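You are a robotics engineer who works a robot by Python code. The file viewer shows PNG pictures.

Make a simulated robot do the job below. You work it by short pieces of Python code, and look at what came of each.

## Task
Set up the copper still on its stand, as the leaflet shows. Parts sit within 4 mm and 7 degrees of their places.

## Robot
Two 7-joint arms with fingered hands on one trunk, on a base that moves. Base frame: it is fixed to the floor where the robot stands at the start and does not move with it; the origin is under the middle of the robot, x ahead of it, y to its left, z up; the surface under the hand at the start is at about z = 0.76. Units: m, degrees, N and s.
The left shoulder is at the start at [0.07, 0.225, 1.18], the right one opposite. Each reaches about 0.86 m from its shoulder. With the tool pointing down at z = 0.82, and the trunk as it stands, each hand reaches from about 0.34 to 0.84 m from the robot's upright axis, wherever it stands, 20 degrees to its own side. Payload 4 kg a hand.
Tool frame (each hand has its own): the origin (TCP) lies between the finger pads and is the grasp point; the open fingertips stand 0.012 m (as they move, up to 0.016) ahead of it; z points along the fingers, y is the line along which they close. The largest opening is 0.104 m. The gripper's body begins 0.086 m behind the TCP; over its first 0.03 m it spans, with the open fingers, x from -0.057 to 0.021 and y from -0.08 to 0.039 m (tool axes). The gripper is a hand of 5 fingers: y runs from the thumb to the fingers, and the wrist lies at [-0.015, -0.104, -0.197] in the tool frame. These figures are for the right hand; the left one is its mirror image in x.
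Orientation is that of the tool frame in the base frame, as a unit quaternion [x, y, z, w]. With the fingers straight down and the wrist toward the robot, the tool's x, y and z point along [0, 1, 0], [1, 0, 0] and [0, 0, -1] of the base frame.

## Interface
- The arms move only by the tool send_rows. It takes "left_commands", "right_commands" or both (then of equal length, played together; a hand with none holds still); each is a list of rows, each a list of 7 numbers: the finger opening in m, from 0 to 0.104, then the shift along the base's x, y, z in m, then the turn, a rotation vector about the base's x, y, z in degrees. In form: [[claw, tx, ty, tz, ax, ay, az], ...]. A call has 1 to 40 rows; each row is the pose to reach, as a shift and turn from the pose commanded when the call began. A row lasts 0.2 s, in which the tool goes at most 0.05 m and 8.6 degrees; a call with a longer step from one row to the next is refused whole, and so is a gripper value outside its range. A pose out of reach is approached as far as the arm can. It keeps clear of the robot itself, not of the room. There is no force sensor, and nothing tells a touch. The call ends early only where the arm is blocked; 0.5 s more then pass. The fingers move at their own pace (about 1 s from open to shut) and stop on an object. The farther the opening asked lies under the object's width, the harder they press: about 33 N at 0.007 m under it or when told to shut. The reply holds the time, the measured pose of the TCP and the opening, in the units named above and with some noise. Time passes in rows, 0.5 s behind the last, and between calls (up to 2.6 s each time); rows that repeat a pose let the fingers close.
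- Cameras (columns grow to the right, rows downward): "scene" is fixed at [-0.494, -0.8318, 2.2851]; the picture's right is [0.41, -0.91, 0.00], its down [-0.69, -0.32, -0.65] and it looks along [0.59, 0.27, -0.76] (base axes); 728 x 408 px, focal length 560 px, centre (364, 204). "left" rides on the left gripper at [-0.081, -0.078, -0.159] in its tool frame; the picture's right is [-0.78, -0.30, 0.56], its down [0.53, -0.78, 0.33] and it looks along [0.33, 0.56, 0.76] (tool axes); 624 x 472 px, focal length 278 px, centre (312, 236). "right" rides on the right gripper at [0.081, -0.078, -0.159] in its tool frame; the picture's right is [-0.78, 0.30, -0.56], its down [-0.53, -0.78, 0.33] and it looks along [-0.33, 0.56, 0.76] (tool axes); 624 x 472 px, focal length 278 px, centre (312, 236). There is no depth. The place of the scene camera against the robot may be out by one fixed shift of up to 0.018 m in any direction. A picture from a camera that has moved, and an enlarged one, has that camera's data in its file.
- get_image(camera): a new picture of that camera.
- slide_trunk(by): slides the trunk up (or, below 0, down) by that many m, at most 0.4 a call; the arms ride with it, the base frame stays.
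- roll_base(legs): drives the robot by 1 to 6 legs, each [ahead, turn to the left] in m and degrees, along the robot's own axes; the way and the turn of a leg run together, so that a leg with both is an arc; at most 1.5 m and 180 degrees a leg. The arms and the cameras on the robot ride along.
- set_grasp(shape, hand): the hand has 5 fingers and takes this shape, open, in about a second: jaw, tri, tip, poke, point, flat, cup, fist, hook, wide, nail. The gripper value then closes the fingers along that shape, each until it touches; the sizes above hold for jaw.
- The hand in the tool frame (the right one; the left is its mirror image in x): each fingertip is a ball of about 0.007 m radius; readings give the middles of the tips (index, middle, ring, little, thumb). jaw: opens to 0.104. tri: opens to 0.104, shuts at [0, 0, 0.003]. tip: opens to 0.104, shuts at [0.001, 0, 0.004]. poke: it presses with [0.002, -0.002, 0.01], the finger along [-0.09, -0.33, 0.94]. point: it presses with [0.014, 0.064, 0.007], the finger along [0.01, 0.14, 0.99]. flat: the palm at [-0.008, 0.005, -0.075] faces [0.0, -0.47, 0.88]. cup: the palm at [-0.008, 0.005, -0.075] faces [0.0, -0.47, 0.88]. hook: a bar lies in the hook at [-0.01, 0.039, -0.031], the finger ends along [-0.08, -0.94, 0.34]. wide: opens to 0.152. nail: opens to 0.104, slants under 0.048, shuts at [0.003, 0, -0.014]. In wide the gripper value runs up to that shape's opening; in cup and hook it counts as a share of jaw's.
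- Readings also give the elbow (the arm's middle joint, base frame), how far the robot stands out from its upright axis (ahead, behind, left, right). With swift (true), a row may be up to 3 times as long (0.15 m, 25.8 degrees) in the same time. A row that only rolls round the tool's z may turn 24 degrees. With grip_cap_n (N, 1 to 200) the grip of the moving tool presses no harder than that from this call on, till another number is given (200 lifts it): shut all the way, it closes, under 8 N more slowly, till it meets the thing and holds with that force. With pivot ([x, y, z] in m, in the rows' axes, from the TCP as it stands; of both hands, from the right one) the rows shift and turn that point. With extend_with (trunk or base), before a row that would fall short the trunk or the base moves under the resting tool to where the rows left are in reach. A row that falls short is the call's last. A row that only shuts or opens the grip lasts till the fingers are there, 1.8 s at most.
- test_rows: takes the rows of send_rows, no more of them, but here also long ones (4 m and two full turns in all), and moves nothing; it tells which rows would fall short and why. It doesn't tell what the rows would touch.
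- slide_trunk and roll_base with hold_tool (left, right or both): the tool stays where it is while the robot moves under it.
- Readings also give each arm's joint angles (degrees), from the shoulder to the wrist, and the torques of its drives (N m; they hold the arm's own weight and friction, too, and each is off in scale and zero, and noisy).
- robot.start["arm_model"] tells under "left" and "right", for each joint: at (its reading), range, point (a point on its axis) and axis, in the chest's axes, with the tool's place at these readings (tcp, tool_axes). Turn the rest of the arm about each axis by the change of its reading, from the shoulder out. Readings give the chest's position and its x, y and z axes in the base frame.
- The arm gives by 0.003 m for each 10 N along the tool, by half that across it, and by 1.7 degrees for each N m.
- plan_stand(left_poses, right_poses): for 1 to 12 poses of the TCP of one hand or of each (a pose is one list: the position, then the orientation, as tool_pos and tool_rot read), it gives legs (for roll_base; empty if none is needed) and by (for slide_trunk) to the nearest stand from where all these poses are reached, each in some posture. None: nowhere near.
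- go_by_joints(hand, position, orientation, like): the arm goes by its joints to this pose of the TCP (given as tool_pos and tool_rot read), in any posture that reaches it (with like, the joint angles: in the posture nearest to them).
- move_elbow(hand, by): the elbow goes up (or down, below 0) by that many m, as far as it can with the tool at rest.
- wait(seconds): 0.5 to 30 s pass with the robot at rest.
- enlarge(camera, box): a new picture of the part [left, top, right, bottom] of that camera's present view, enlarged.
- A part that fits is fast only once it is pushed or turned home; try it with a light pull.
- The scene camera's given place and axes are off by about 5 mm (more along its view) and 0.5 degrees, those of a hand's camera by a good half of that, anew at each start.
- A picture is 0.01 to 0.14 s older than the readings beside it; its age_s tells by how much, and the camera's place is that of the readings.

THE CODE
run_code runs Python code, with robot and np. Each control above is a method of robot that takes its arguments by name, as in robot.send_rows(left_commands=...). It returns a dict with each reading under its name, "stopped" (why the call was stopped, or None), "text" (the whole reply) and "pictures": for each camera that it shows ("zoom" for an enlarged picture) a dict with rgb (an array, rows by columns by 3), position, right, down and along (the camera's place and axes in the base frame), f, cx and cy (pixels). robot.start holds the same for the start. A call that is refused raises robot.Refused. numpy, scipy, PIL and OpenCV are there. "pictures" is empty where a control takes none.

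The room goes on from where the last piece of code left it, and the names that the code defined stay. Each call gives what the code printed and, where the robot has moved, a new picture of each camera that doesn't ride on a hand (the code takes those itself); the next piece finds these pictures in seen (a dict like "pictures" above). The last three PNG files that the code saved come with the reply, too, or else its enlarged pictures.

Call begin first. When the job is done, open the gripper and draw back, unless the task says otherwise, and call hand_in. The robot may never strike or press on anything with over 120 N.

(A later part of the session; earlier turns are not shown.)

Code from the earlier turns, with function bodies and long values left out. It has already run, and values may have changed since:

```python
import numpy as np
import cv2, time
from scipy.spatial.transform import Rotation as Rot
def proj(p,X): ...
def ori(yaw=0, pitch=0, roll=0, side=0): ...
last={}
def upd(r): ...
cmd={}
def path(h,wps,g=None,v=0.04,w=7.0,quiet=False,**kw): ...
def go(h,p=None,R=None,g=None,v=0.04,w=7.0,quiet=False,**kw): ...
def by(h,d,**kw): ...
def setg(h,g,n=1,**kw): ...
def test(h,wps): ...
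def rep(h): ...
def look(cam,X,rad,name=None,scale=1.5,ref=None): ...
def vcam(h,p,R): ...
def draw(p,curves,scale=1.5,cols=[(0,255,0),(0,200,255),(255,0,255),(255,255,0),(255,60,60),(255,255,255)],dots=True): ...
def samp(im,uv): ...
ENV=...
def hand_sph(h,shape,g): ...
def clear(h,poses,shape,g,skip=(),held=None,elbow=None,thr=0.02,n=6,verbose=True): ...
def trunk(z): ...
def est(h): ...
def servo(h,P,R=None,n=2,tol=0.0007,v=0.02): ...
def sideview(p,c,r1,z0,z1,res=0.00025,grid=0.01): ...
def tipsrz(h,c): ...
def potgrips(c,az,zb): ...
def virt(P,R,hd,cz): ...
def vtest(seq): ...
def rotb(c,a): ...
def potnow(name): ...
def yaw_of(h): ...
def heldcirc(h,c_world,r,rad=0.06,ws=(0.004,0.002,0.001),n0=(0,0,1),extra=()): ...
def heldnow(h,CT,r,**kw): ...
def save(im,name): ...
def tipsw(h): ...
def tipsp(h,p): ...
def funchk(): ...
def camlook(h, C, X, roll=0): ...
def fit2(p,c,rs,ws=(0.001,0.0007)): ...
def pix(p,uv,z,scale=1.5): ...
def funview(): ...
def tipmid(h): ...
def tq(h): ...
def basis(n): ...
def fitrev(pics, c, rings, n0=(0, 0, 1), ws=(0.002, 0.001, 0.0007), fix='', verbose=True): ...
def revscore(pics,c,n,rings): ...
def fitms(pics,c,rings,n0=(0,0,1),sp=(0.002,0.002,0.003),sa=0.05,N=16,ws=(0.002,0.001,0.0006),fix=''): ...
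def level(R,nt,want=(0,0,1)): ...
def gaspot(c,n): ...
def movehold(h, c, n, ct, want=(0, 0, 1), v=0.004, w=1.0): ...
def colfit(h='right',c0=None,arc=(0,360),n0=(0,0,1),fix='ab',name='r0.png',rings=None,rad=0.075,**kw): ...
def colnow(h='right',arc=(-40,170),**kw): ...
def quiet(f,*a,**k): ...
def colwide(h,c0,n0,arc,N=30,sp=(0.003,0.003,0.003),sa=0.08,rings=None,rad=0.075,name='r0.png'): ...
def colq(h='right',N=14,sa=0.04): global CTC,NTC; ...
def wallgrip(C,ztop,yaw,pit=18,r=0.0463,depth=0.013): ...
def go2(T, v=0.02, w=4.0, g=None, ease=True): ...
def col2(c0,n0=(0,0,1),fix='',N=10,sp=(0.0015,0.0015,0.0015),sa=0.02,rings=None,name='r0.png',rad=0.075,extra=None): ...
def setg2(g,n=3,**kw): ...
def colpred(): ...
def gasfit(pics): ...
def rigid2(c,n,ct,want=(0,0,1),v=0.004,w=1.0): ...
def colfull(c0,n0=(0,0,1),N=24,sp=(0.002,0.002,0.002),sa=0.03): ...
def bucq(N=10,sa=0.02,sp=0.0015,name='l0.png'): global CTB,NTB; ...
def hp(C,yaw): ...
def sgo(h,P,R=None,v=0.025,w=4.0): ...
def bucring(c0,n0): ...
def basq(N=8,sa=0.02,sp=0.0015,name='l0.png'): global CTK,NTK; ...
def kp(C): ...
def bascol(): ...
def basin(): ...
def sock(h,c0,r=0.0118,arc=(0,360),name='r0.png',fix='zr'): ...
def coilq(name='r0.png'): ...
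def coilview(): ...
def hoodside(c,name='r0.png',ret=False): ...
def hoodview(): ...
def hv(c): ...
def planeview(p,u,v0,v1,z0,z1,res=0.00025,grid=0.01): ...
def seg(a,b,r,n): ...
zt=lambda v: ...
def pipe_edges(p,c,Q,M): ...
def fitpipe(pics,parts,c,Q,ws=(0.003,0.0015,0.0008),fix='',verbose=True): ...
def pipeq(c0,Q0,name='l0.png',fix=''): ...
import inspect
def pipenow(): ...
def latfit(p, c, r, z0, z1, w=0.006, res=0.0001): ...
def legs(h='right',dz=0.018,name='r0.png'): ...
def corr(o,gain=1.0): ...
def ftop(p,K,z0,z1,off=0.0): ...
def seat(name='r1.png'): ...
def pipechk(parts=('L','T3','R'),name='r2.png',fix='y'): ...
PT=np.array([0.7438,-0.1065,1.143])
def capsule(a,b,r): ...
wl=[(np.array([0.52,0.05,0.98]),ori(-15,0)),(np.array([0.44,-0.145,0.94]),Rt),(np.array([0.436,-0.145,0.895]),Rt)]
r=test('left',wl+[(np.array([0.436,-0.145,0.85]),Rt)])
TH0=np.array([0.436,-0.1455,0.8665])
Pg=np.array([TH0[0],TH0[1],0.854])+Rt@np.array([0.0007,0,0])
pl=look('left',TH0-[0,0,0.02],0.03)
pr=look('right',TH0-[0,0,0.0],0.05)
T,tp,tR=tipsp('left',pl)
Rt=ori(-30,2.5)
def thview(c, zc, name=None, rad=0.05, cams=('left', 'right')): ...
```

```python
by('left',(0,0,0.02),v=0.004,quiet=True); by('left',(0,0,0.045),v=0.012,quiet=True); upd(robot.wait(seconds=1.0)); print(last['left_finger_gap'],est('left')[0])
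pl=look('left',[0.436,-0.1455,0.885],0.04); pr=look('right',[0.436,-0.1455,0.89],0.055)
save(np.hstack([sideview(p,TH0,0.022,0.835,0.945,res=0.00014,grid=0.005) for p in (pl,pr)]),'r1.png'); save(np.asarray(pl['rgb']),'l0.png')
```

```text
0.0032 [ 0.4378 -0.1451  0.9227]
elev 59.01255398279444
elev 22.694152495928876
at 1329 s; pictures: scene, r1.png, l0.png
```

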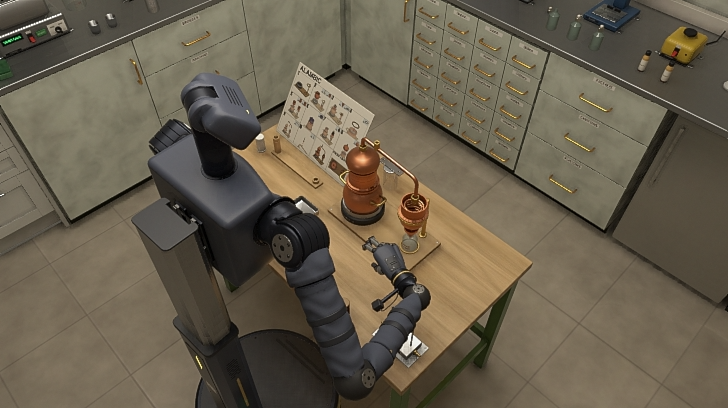

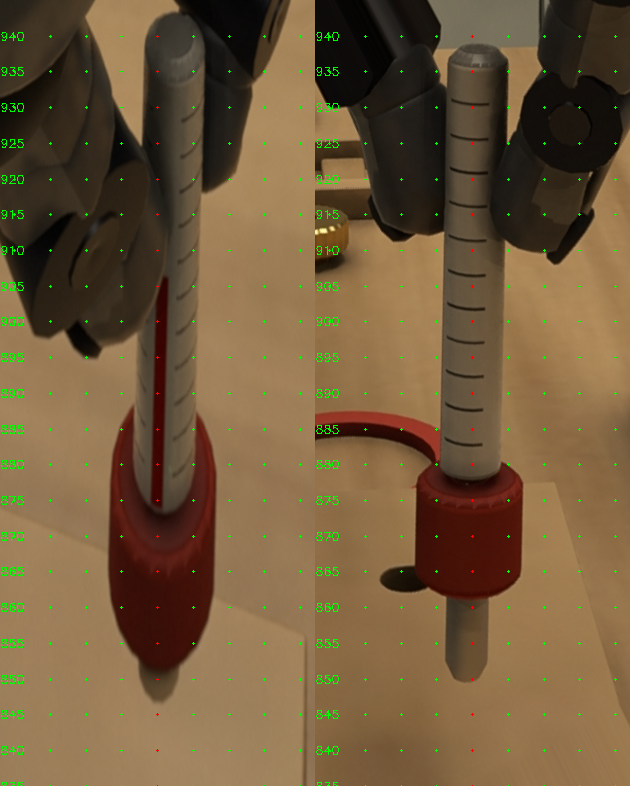

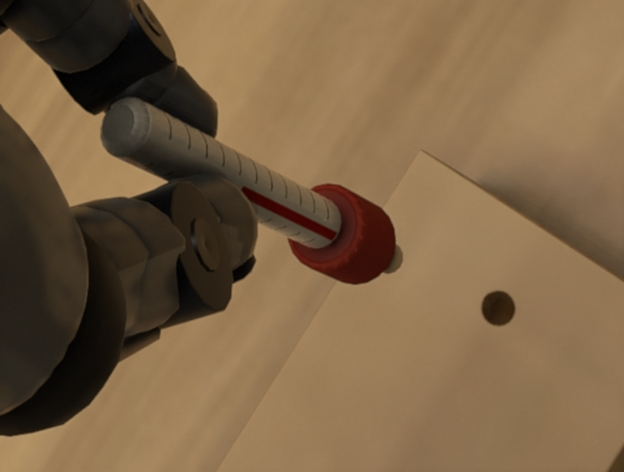

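```python
sgo('left',cmd['left'][0]+[0.06,0.02,0.10],v=0.02)
trunk(1.44); rep('left'); rep('right')
VE2=(np.array([0.72,-0.44,1.13]),ori(68,55))
wr=[(np.array([0.62,-0.42,1.12]),ori(65,52)),VE2]
clear('right',[cmd['right']]+wr,'tri',0.04,thr=0.05); test('right',wr)
vc=vcam('right',*VE2); print(vc['position'],proj(vc,np.array([PT,PT+[0,0,0.08]]))*1.5)
wl=[(np.array([0.62,-0.11,1.24]),Rt),(np.array([0.744,-0.1065,1.24]),Rt),(np.array([0.744,-0.1065,1.2]),Rt)]
clear('left',[cmd['left']]+wl[:2],'tip',0.008,held=np.array([[0,0,z,0.007] for z in (0,0.02,0.04,0.055,0.067)]),thr=0.05,skip=('therm',)); test('left',wl)
```

```text
trunk [ 0.1777 -0.1239  1.4399] None
left pos [ 0.4965 -0.1246  1.1426] err mm [0. 0. 0.] rot err [0. 0. 0.] gap 0.0032 J [33.6, 21.0, -70.5, 139.9, 12.3, -99.3, 49.8] elb [0.4065 0.2166 1.1836]
right pos [ 0.53   -0.3021  1.0802] err mm [0. 0. 0.] rot err [0. 0. 0.] gap 0.0399 J [-24.5, 44.7, 0.3, 107.7, 128.8, -58.4, -98.4] elb [ 0.1972 -0.5816  1.219 ]
clear: free
every row is in reach
right fingertips at the last pose, as now bent (base frame): [[0.518, -0.65, 1.15], [0.531, -0.663, 1.15], [0.496, -0.724, 1.156], [0.5, -0.736, 1.159], [0.502, -0.681, 1.104]]
[ 0.5753 -0.5771  1.1586] [[318.6496 278.3801]
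 [359.4951 219.4379]]
clear: pipe 21mm @1.00 [ 0  0 67]
every row is in reach
left fingertips at the last pose, as now bent (base frame): [[0.66, -0.377, 1.198], [0.659, -0.361, 1.259], [0.67, -0.349, 1.266], [0.678, -0.339, 1.271], [0.65, -0.362, 1.198]]
at 1333 s; pictures: scene
```

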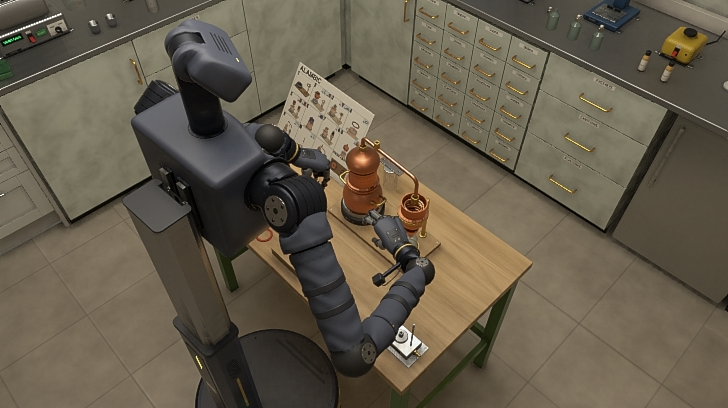

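```python
path('right',wr,v=0.03,w=6)
sgo('left',wl[0][0],Rt,v=0.02); print(last['left_finger_gap'])
sgo('left',wl[1][0],Rt,v=0.016); servo('left',wl[1][0],Rt); rep('left')
def portview(name='r1.png',z0=1.12,z1=1.26):
    pl=look('left',PT+[0,0,0.035],0.045); pr=look('right',PT+[0,0,0.04],0.07)
    save(np.hstack([sideview(p,PT,0.022,z0,z1,res=0.00017,grid=0.005) for p in (pl,pr)]),name); save(cv2.resize(np.asarray(pl['rgb']),None,fx=1.5,fy=1.5),'l0.png'); return pl,pr
pl,pr=portview()
```

```text
right pos [ 0.7209 -0.4396  1.1296] err mm [ 0.9  0.4 -0.4] rot err [-0.3 -0.  -0.1] gap 0.0399 J [15.3, 43.7, -3.6, 61.4, 136.5, -81.8, -98.5] elb [ 0.3595 -0.5667  1.2167]
0.0032
servo err mm [-0.6  0.4 -0.3] rot [ 0.1  0.1 -0.2]
left pos [ 0.7433 -0.1067  1.2399] err mm [ 0.4 -1.   1.4] rot err [ 0.5 -0.1 -0.1] gap 0.0032 J [56.3, 13.8, -47.8, 99.9, 39.0, -87.7, 24.6] elb [0.5056 0.1852 1.2712]
elev 60.71334558680655
elev -3.617556100263104
at 1343 s; pictures: scene, r1.png, l0.png
```

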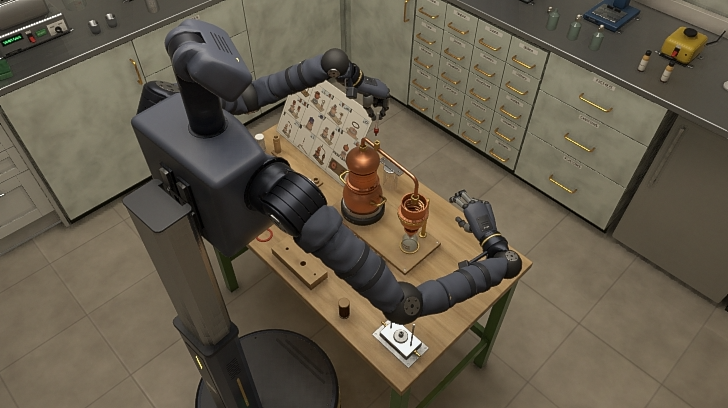

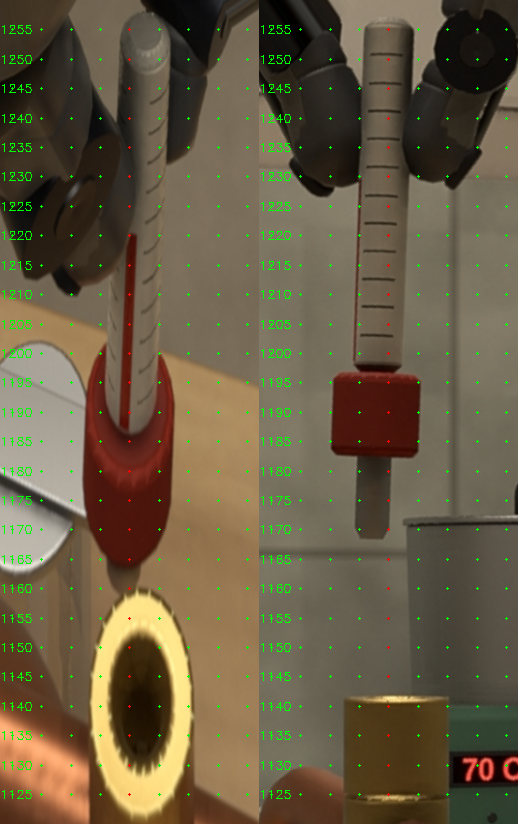

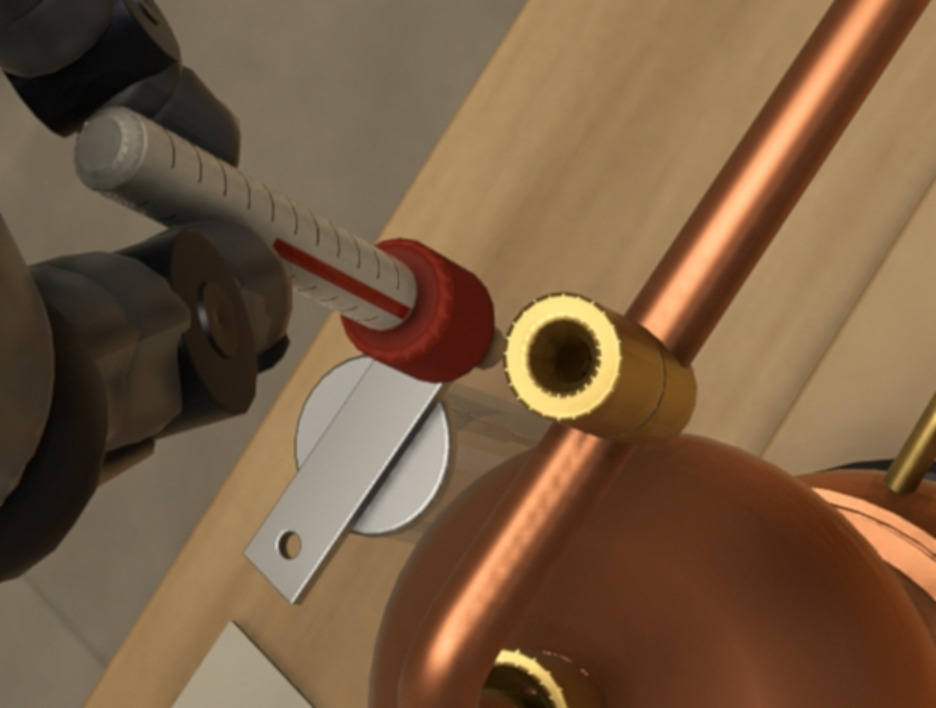

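```python
def thmeas(name='r1.png',verbose=True):
    tz=est('left')[0][2]; pl,pr=portview(name)
    A=[];B=[]
    for h,p in (('left',pl),('right',pr)):
        if h=='left':
            po=latfit(p,PT,0.0088,1.138,1.143,w=0.006); zc=tz-0.056; co=latfit(p,PT,0.0075,zc-0.005,zc+0.005,w=0.007); zt=tz+0.008; to=latfit(p,PT,0.0042,zt-0.002,zt+0.002,w=0.006)
        else:
            po=latfit(p,PT,0.0089,1.129,1.138,w=0.006); zc=tz-0.0505; co=latfit(p,PT,0.0074,zc-0.004,zc+0.004,w=0.007); zt=tz+0.010; to=latfit(p,PT,0.0042,zt-0.003,zt+0.003,w=0.006)
        t=(to[0]-co[0])/(zt-zc); tip=co[0]+t*(tz-0.070-zc)
        if verbose: print(h,'port %.1f (%.1f) collar %.1f (%.1f) top %.1f (%.1f) tip-port %.1f tilt %.1f'%(po[0]*1e3,po[1]*1e3,co[0]*1e3,co[1]*1e3,to[0]*1e3,to[1]*1e3,(tip-po[0])*1e3,np.degrees(t)))
        A.append(po[2][:2]); B.append([tip-po[0],t])
    X=np.linalg.solve(np.array(A),np.array(B)); print('tip offset',np.round(X[:,0]*1e3,1),'tilt',np.round(np.degrees(X[:,1]),1),'tz',round(tz,4),'gap',last['left_finger_gap']); return X[:,0],X[:,1],tz
def thcorr(off,t,tz,dz=0,gain=1.0,lev=True):
    tp=est('left')[0]; n=np.r_[t,1.0] if lev else np.array([0,0,1.0]); n/=np.linalg.norm(n); c=tp-n*0.07
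    movehold('left',c,n,c+np.r_[-off*gain,dz],v=0.003,w=1.0)
off,t,tz=thmeas()
if np.linalg.norm(off)<0.008 and np.linalg.norm(t)<0.08:
    thcorr(off,t,tz,dz=-0.012); off,t,tz=thmeas()
```

```text
elev 60.71334558680655
elev -3.617556100263104
left port 1.9 (8.4) collar -0.3 (7.6) top 2.4 (4.3) tip-port -2.8 tilt 2.4
right port 1.3 (9.0) collar -2.2 (7.4) top -0.2 (4.2) tip-port -4.1 tilt 1.9
tip offset [-3.7  2.1] tilt [ 1.2 -2.2] tz 1.2397 gap 0.0032
elev 59.09174297470325
elev -3.6232726953521572
left port 0.9 (8.3) collar 2.0 (7.2) top 1.9 (4.2) tip-port 1.1 tilt -0.1
right port 1.2 (9.0) collar 2.1 (7.4) top 2.2 (4.3) tip-port 0.9 tilt 0.1
tip offset [ 0.5 -1. ] tilt [0.1 0.1] tz 1.2275 gap 0.0032
at 1345 s; pictures: scene, r1.png, l0.png
```

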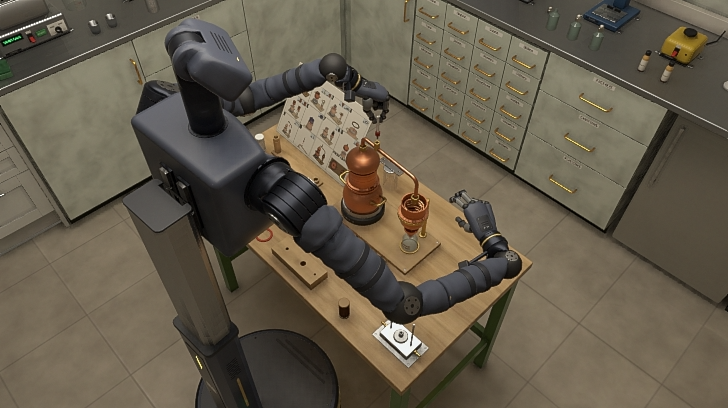

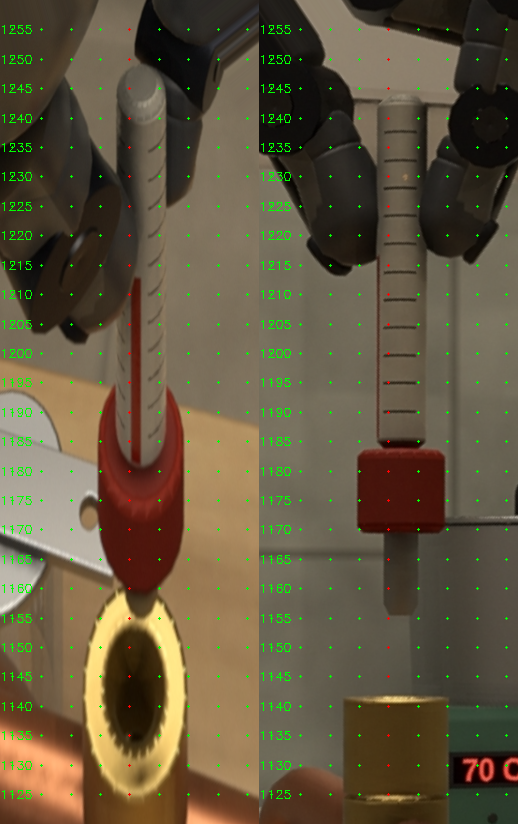

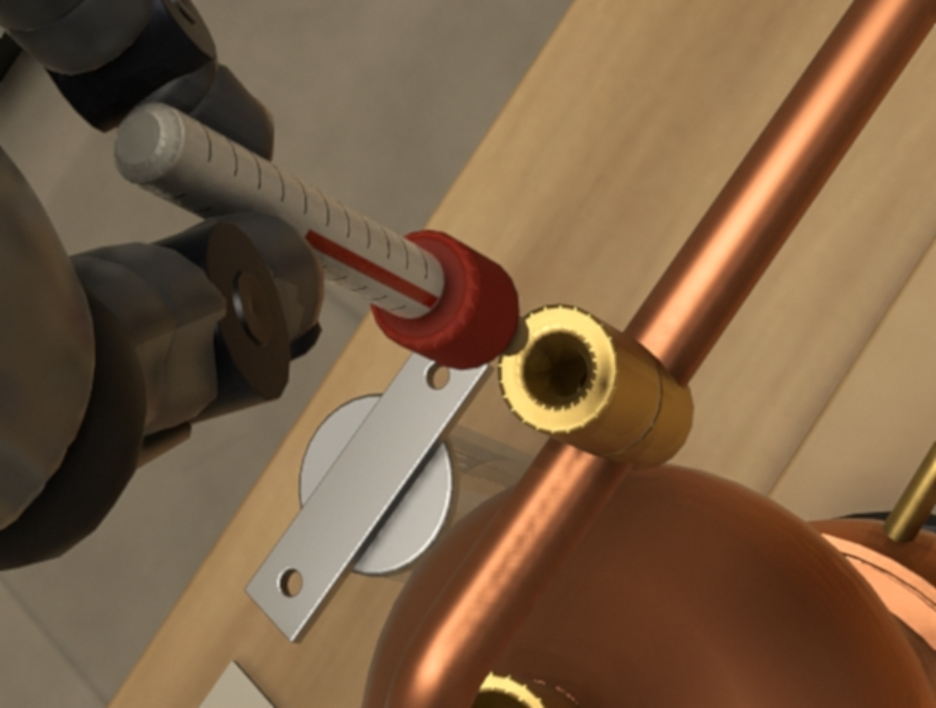

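```python
thcorr(off,t,tz,dz=-0.010,gain=0.8,lev=False); off,t,tz=thmeas()
if np.linalg.norm(off)>0.0009: thcorr(off,t,tz,dz=0,gain=0.7,lev=False); off,t,tz=thmeas()
if np.linalg.norm(off)<0.0013:
    by('left',(0,0,-0.009),v=0.002,quiet=True); upd(robot.wait(seconds=0.5)); off,t,tz=thmeas()
```

```text
elev 57.61346154303353
elev -3.6175565275254495
left port 1.3 (8.3) collar 1.2 (7.3) top 1.1 (4.2) tip-port -0.1 tilt -0.1
right port 1.3 (9.0) collar 1.2 (7.4) top 1.4 (4.3) tip-port -0.2 tilt 0.2
tip offset [-0.2  0.1] tilt [0.2 0.1] tz 1.217 gap 0.0032
elev 56.407074295381555
elev -3.6117158060212553
left port 0.6 (8.3) collar 0.7 (7.3) top 0.9 (4.2) tip-port 0.1 tilt 0.2
right port 1.2 (9.0) collar 1.3 (7.4) top 1.9 (4.3) tip-port -0.1 tilt 0.6
tip offset [-0.1 -0.1] tilt [ 0.6 -0.1] tz 1.2089 gap 0.003
at 1349 s; pictures: scene, r1.png, l0.png
```

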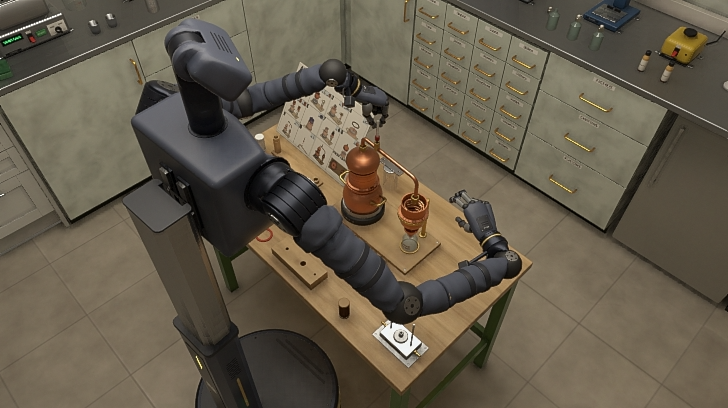

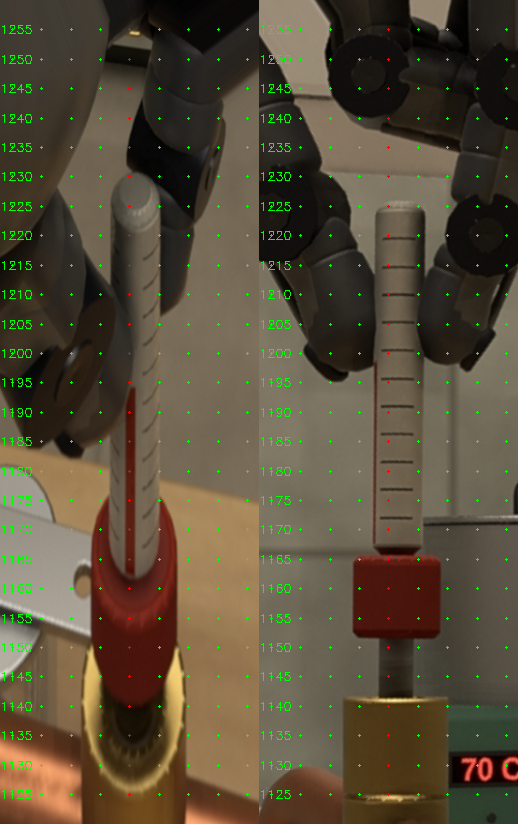

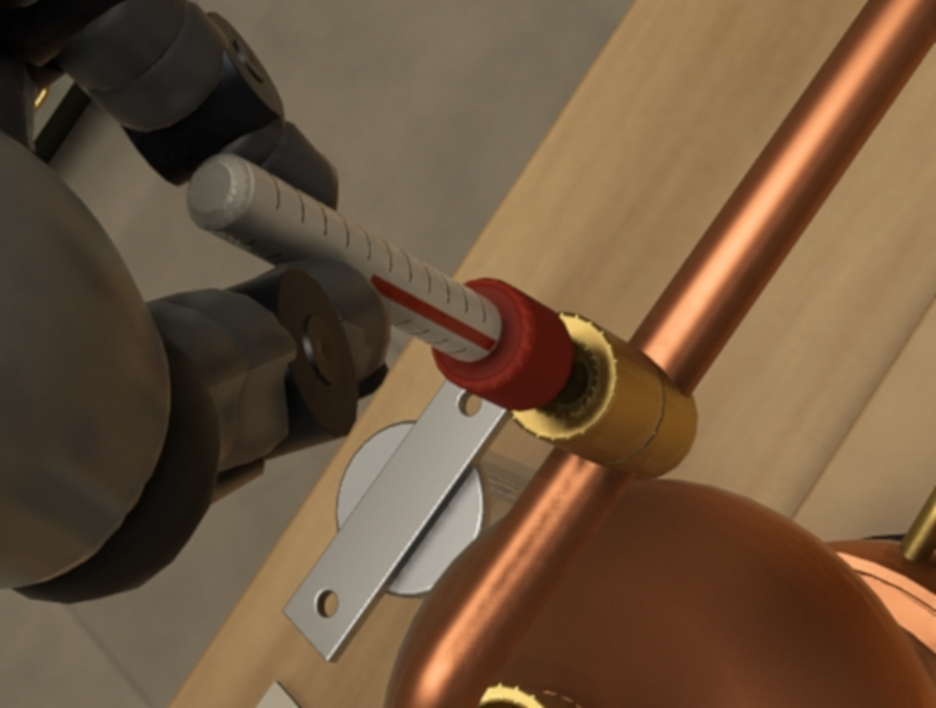

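```python
by('left',(0,0,-0.008),v=0.002,quiet=True); upd(robot.wait(seconds=0.5)); off,t,tz=thmeas()
pr=look('right',PT+[0,0,0.005],0.03); save(sideview(pr,PT,0.02,1.12,1.17,res=0.00008,grid=0.005),'r0.png')
```

```text
elev 55.47168574233794
elev -3.5934991462105415
left port 1.5 (8.3) collar 1.7 (7.2) top 2.5 (4.2) tip-port 0.0 tilt 0.7
right port 1.1 (9.1) collar 1.6 (7.4) top 2.7 (4.3) tip-port 0.1 tilt 1.0
tip offset [ 0.2 -0. ] tilt [ 0.9 -0.6] tz 1.2023 gap 0.0033
elev 1.567837009977669
at 1350 s; pictures: scene, r1.png, l0.png, r0.png
```

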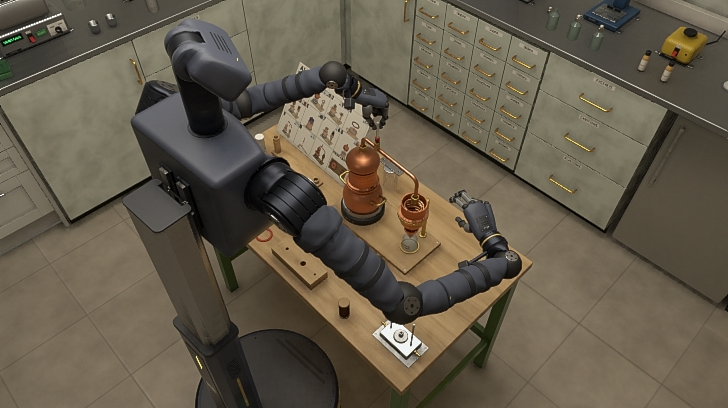

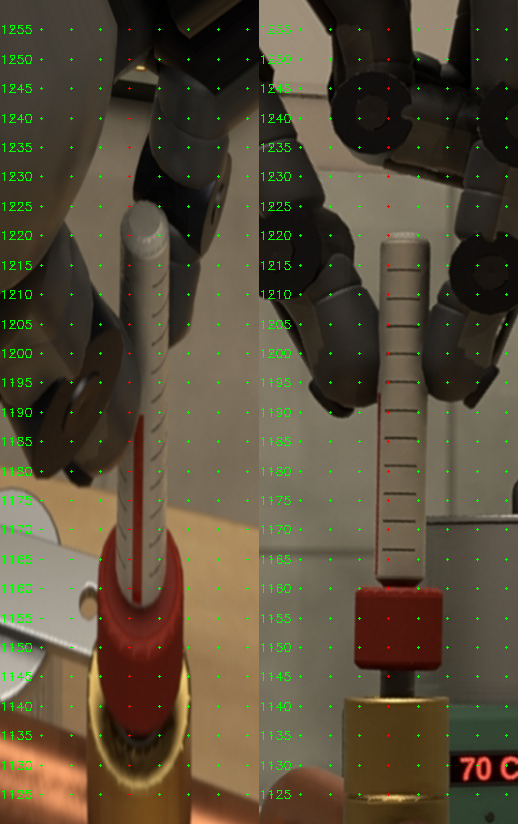

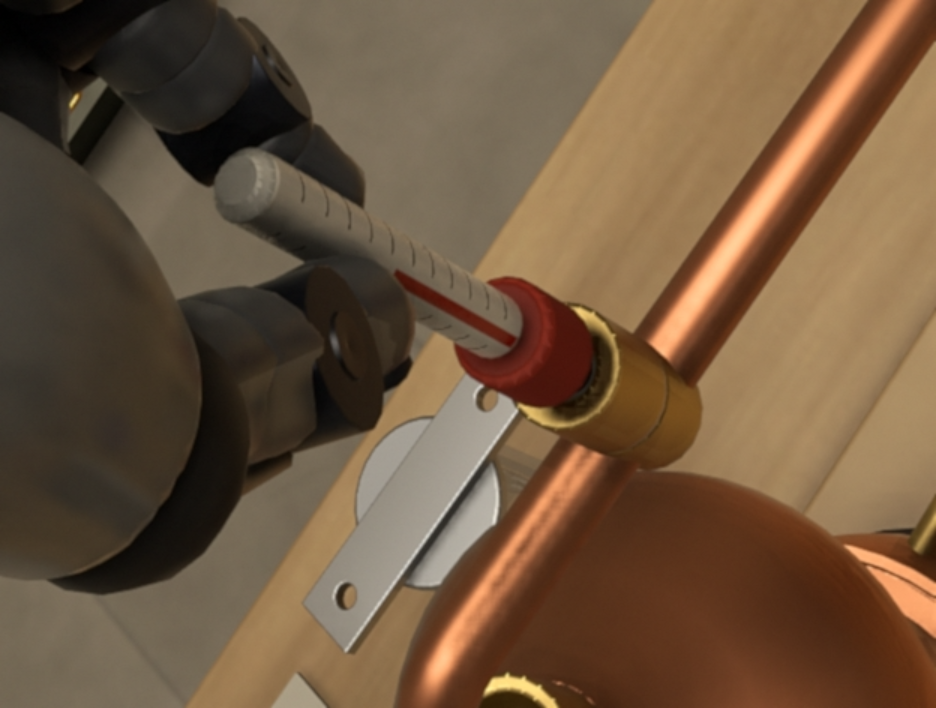

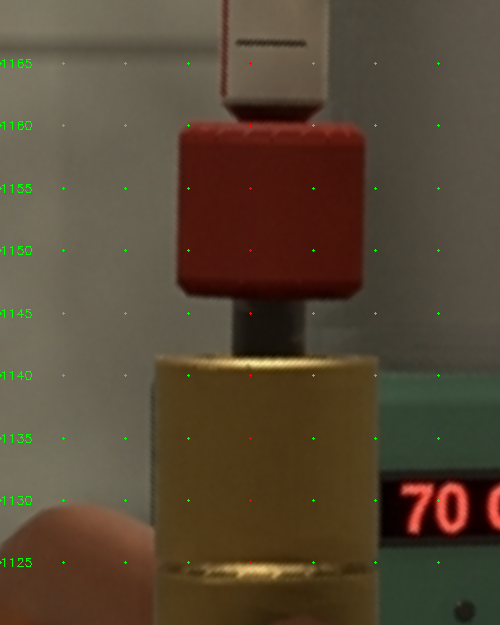

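```python
def collar(name='r0.png'):
    pr=look('right',PT+[0,0,0.008],0.03); save(sideview(pr,PT,0.02,1.12,1.17,res=0.00008,grid=0.005),name)
    zs=np.arange(1.135,1.168,0.0001); P=np.c_[np.full(len(zs),PT[0]+0.0012),np.full(len(zs),PT[1]-0.0004),zs]
    d=PT[:2]-pr['position'][:2]; d/=np.linalg.norm(d); e=np.array([d[1],-d[0],0])
    I=np.mean([samp(np.asarray(pr['rgb']).astype(np.float32),proj(pr,(P+e*s)[None]))[0] for s in (-0.0055,0.0055)],0)
    red=(I[:,1]/(I[:,0]+1)<0.42); print('red from %.4f to %.4f'%(zs[red][0],zs[red][-1]),'tcp',est('left')[0],'cmd',cmd['left'][0]); return zs[red][0]
upd(robot.wait(seconds=0.5)); zc=collar()
by('left',(-0.0009,0.0006,-0.003),v=0.001,quiet=True); upd(robot.wait(seconds=0.5)); zc=collar(); off,t,tz=thmeas()
```

```text
elev 1.5681464404872891
red from 1.1464 to 1.1598 tcp [ 0.7469 -0.1051  1.2019] cmd [ 0.7447 -0.1042  1.1996]
elev 1.565390236689351
Traceback (most recent call last):
  File "code236", line 8, in <module>
    by('left',(-0.0009,0.0006,-0.003),v=0.001,quiet=True); upd(robot.wait(seconds=0.5)); zc=collar(); off,t,tz=thmeas()
                                                                                            ~~~~~~^^
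  File "code236", line 6, in collar
    red=(I[:,1]/(I[:,0]+1)<0.42); print('red from %.4f to %.4f'%(zs[red][0],zs[red][-1]),'tcp',est('left')[0],'cmd',cmd['left'][0]); return zs[red][0]
                                                                 ~~~~~~~^^^
IndexError: index 0 is out of bounds for axis 0 with size 0
at 1353 s; pictures: scene, r0.png
```

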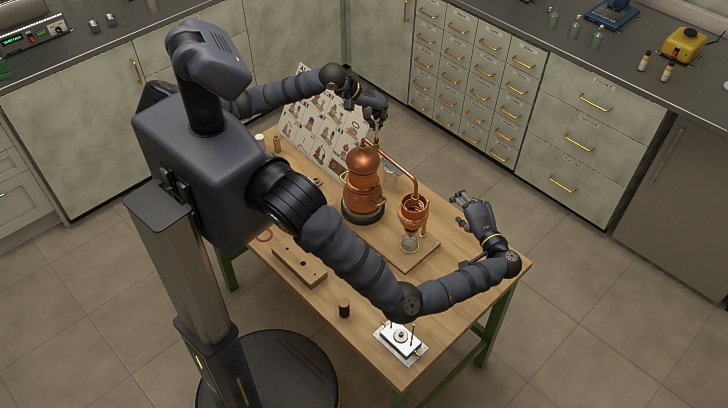

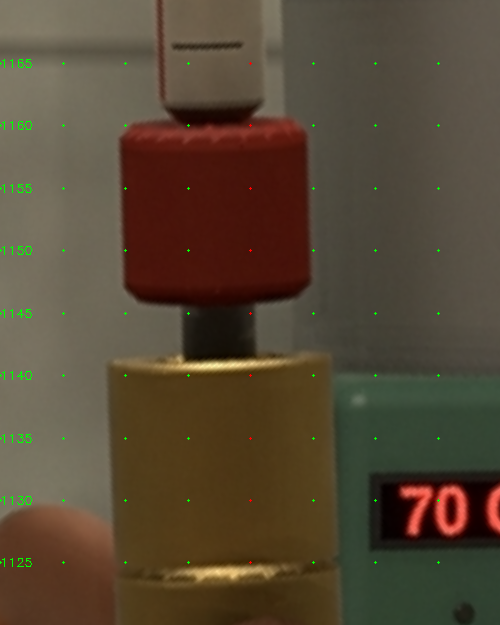

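```python
print(est('left')[0],cmd['left'][0],tq('left'))
by('left',(0.0003,-0.0004,0.006),v=0.002,quiet=True); upd(robot.wait(seconds=1.0))
print(est('left')[0],cmd['left'][0],tq('left'))
pr=look('right',PT+[0,0,0.008],0.03); save(sideview(pr,PT,0.02,1.12,1.17,res=0.00008,grid=0.005),'r0.png')
off,t,tz=thmeas()
```

```text
[ 0.7457 -0.1041  1.1974] [ 0.7438 -0.1036  1.1966] [15.9  -0.19  4.77  3.47 -0.31  0.83  0.  ]
[ 0.7464 -0.1034  1.2034] [ 0.7441 -0.104   1.2026] [16.25 -0.76  5.26  3.73 -0.27  0.77  0.01]
elev 1.5653980770032956
elev 55.579944165089486
elev -3.5968554546658735
left port 0.9 (8.3) collar 1.9 (7.7) top -1.6 (3.8) tip-port 1.8 tilt -3.1
right port -2.5 (9.0) collar -3.2 (7.5) top -5.2 (4.4) tip-port -0.1 tilt -1.9
tip offset [-0.7 -1.9] tilt [-0.9  3. ] tz 1.2034 gap 0.0
at 1355 s; pictures: scene, r0.png, r1.png, l0.png
```

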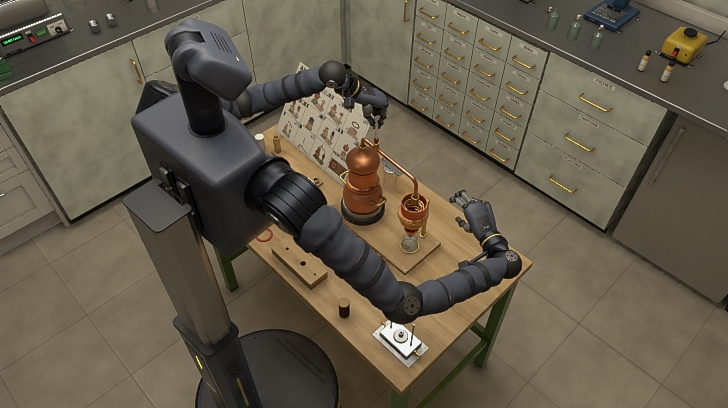

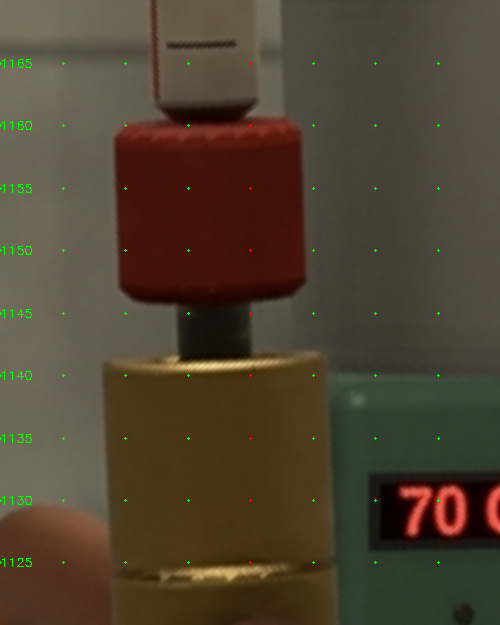

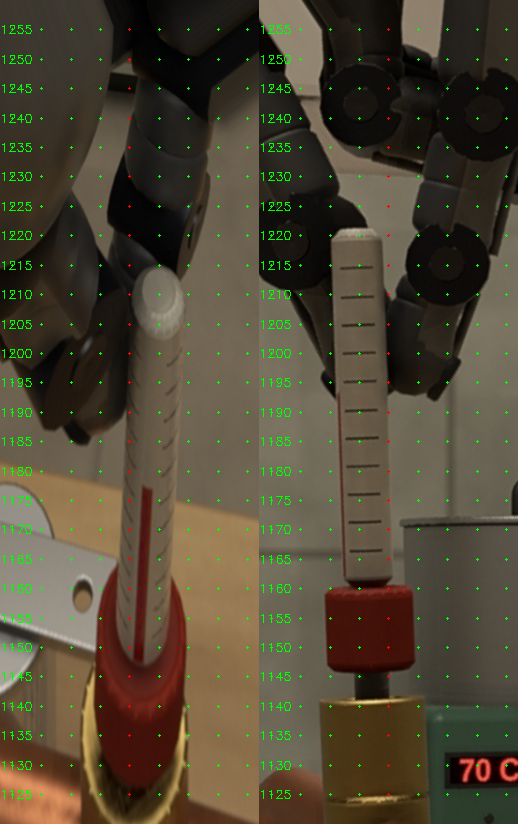

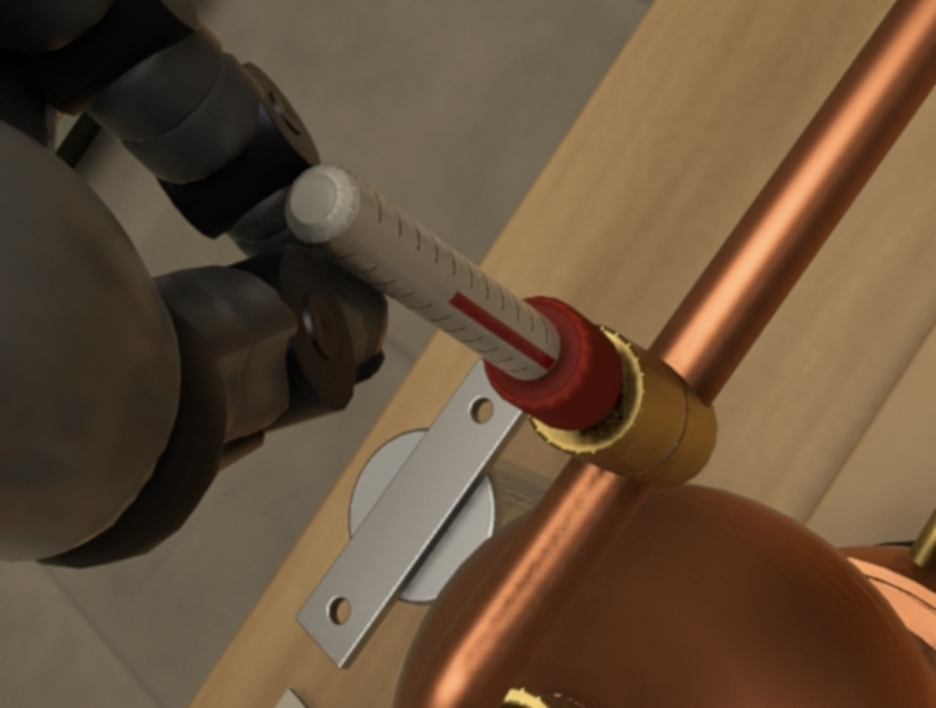

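```python
xa=cmd['left'][1][:,0].copy(); xa[2]=0
by('left',xa*0.012+np.array([0,0,0.002]),v=0.004,quiet=True)
by('left',xa*0.008+np.array([0,0,0.04]),v=0.01,quiet=True); upd(robot.wait(seconds=1.0))
pl,pr=portview()
c2,Q2=pipechk(parts=('L','P','T1','T2','Tm','T3','R'))
s=seat('r0.png')
```

```text
elev 63.7728212699766
elev -3.608032201701145
pipe [ 0.7463 -0.1668  1.1091] rot [-0.4  0.2  1.3] med 0.09 inl 0.98
elev 7.28105288416218
elev 20.71682872285421
ferrule shows [5.9 5.3] tcp [ 0.7558 -0.0847  1.2458] gap 0.0 [16.2   0.16  5.57  3.75 -0.36  0.89 -0.02]
at 1358 s; pictures: scene, l0.png, r2.png, r0.png
```

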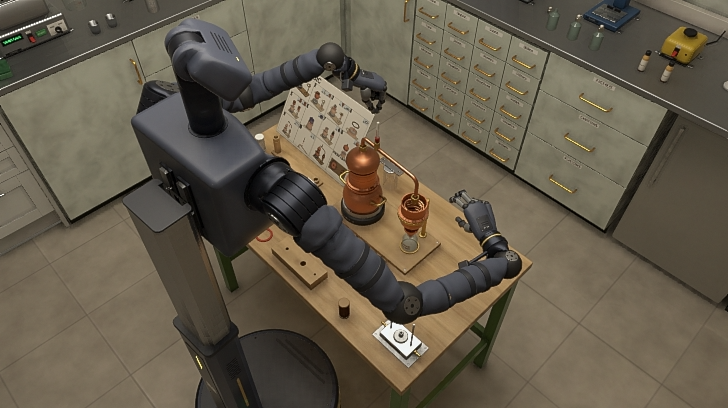

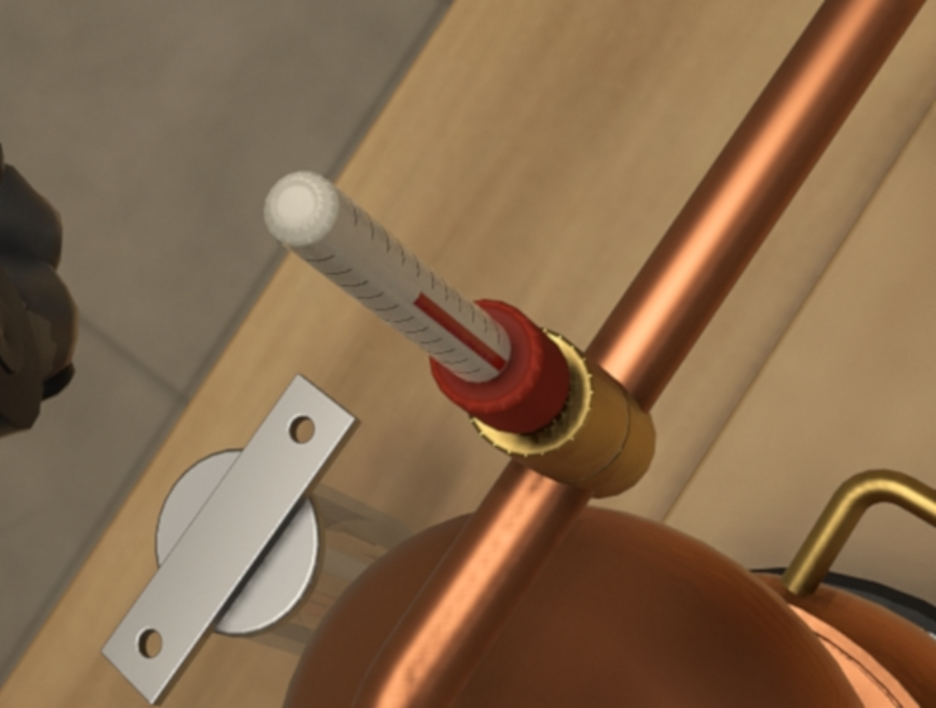

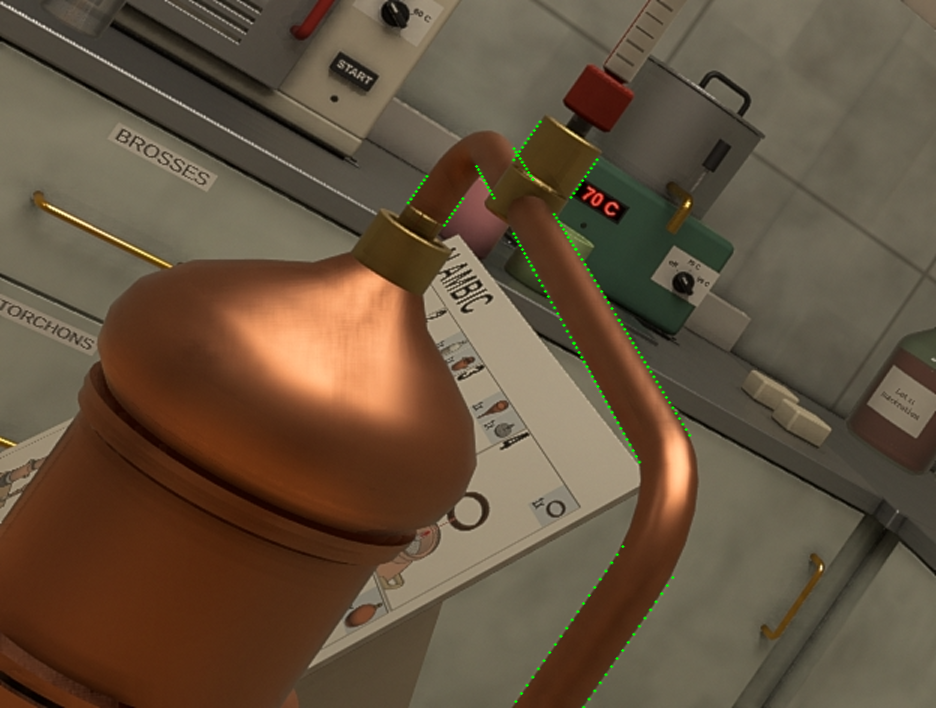

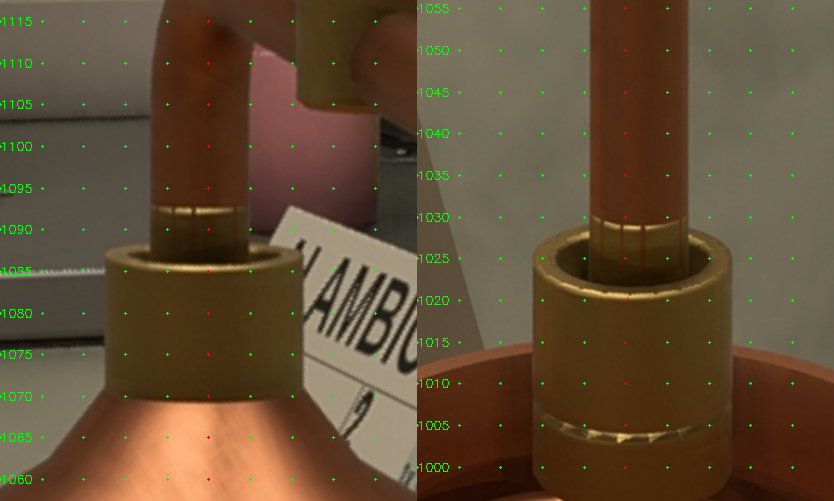

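```python
pl,pr=portview('r1.png',1.10,1.235)
zc=collar('r0.png')
for p in (pl,pr):
    print([np.round(np.array(latfit(p,PT,r,z0,z1)[:2])*1000,1) for r,z0,z1 in ((0.0089,1.131,1.139),(0.0074,1.149,1.157),(0.0042,1.175,1.185),(0.0042,1.205,1.213))])
```

```text
elev 66.03998636448547
elev -1.0292063597038439
elev 1.5537938105204254
red from 1.1464 to 1.1596 tcp [ 0.7558 -0.0847  1.2458] cmd [ 0.7542 -0.0868  1.2446]
[array([0. , 8.3]), array([0.5, 7.3]), array([0.8, 4. ]), array([1.7, 4.2])]
[array([1. , 8.9]), array([1. , 7.4]), array([1.1, 4.1]), array([1.4, 4. ])]
at 1358 s; pictures: r1.png, l0.png, r0.png
```

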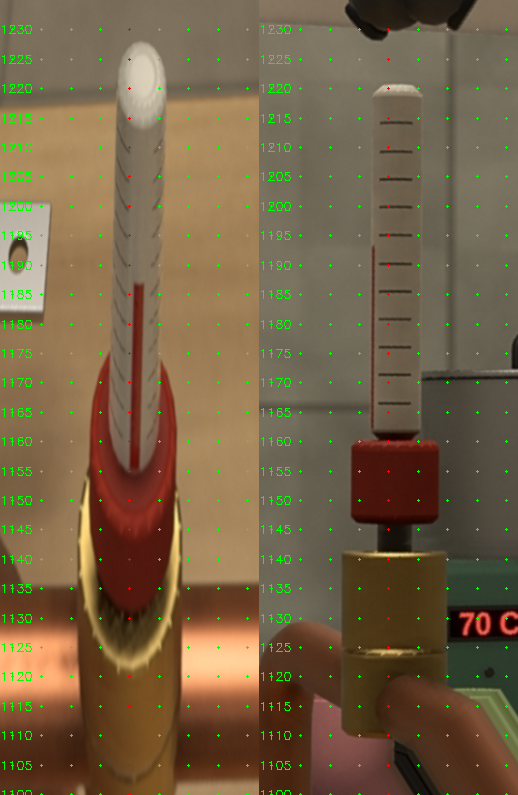

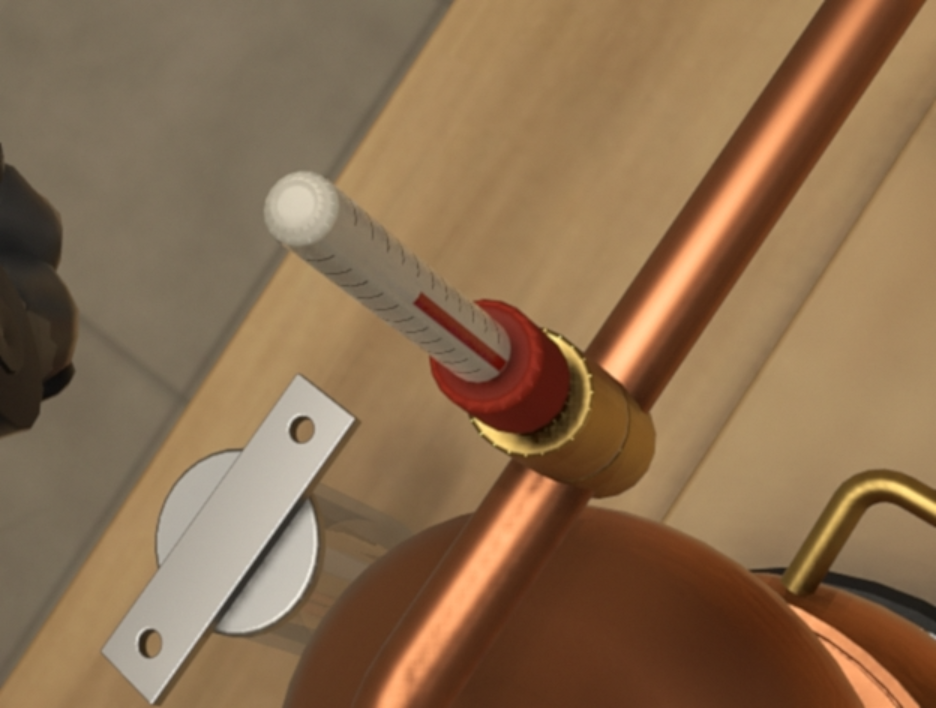

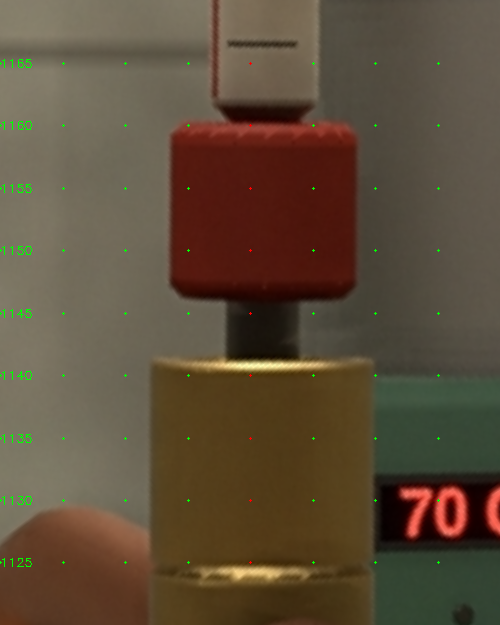

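```python
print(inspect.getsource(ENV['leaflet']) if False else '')
# locate final panel on the leaflet plane: plane through (0.76,*,0.76) and (0.89,*,1.05)
vc=vcam('left',np.array([0.6187,0.298,0.95]),ori(20,15))
def ray(p,uv): 
    d=p['along']+p['right']*(uv[0]-p['cx'])/p['f']+p['down']*(uv[1]-p['cy'])/p['f']; return d/np.linalg.norm(d)
nL=np.array([-0.29,0,0.13]); nL/=np.linalg.norm(nL); oL=np.array([0.76,0.3,0.76])
d=ray(vc,(637/1.5,265/1.5)); X=vc['position']+d*((oL-vc['position'])@nL)/(d@nL); print(X,np.linalg.norm(X-vc['position']))
XL=X
A=hand_sph('left','tip',0.0); res=[]
for yaw in (20,35,50,65):
  for pitch in (0,15,30):
    R=ori(yaw,pitch)
    for dist in (0.16,0.18,0.2):
      for el in (25,35,45):
        for az in (-25,-10,5):
            cpos=XL-dist*np.array([np.cos(np.radians(el))*np.cos(np.radians(az)),np.cos(np.radians(el))*np.sin(np.radians(az)),-np.sin(np.radians(el))])
            P=cpos-R@np.array([-0.081,-0.078,-0.159]); v2=vcam('left',P,R); uv=proj(v2,XL)*1.5
            if not(590<uv[0]<860 and 90<uv[1]<600): continue
            o=clear('left',[(P,R),(P,R)],'tip',0.0,thr=0.06,verbose=False,n=1); m=min([v[0] for v in o.values()]+[0.06])
            if m>0.03: res.append((dist,el,az,yaw,pitch,np.round(P,3),np.round(uv),round(m,3)))
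res.sort(key=lambda t:(t[0],t[1])); 
for r_ in res[:14]: print(r_)
```

```text
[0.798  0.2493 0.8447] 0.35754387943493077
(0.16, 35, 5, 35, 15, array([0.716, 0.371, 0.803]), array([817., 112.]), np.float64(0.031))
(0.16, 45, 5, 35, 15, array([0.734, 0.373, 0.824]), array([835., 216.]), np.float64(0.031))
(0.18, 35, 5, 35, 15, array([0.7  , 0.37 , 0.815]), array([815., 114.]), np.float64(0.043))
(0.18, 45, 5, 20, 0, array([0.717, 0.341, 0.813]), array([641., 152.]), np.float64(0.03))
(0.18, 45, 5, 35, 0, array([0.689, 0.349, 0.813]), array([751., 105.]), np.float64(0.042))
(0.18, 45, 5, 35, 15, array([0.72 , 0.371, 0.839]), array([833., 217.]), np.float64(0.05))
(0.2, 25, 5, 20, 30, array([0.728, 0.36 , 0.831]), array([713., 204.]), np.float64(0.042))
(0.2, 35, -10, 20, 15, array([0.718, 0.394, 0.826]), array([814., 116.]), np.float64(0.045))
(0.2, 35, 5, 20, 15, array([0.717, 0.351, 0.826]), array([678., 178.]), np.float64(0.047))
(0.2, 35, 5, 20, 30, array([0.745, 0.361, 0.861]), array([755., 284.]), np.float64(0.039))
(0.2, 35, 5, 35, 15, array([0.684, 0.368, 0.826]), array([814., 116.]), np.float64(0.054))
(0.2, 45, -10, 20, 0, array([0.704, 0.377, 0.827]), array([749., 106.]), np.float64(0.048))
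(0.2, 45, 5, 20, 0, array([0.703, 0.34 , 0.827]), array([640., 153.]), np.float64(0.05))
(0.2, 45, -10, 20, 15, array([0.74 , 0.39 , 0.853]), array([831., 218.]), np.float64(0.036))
at 1358 s; pictures: none, as the robot has not moved
```

```python
from PIL import Image
im=np.array(Image.open('l1.png').convert('RGB')); print(im.shape)
a=cv2.resize(im[130:320,215:365],None,fx=5,fy=5,interpolation=cv2.INTER_CUBIC); b=cv2.resize(im[200:390,480:630],None,fx=5,fy=5,interpolation=cv2.INTER_CUBIC)
save(np.clip(np.hstack([a,b]).astype(float)*1.5,0,255).astype(np.uint8),'x0.png')
```

```text
(708, 936, 3)
at 1358 s; pictures: x0.png
```

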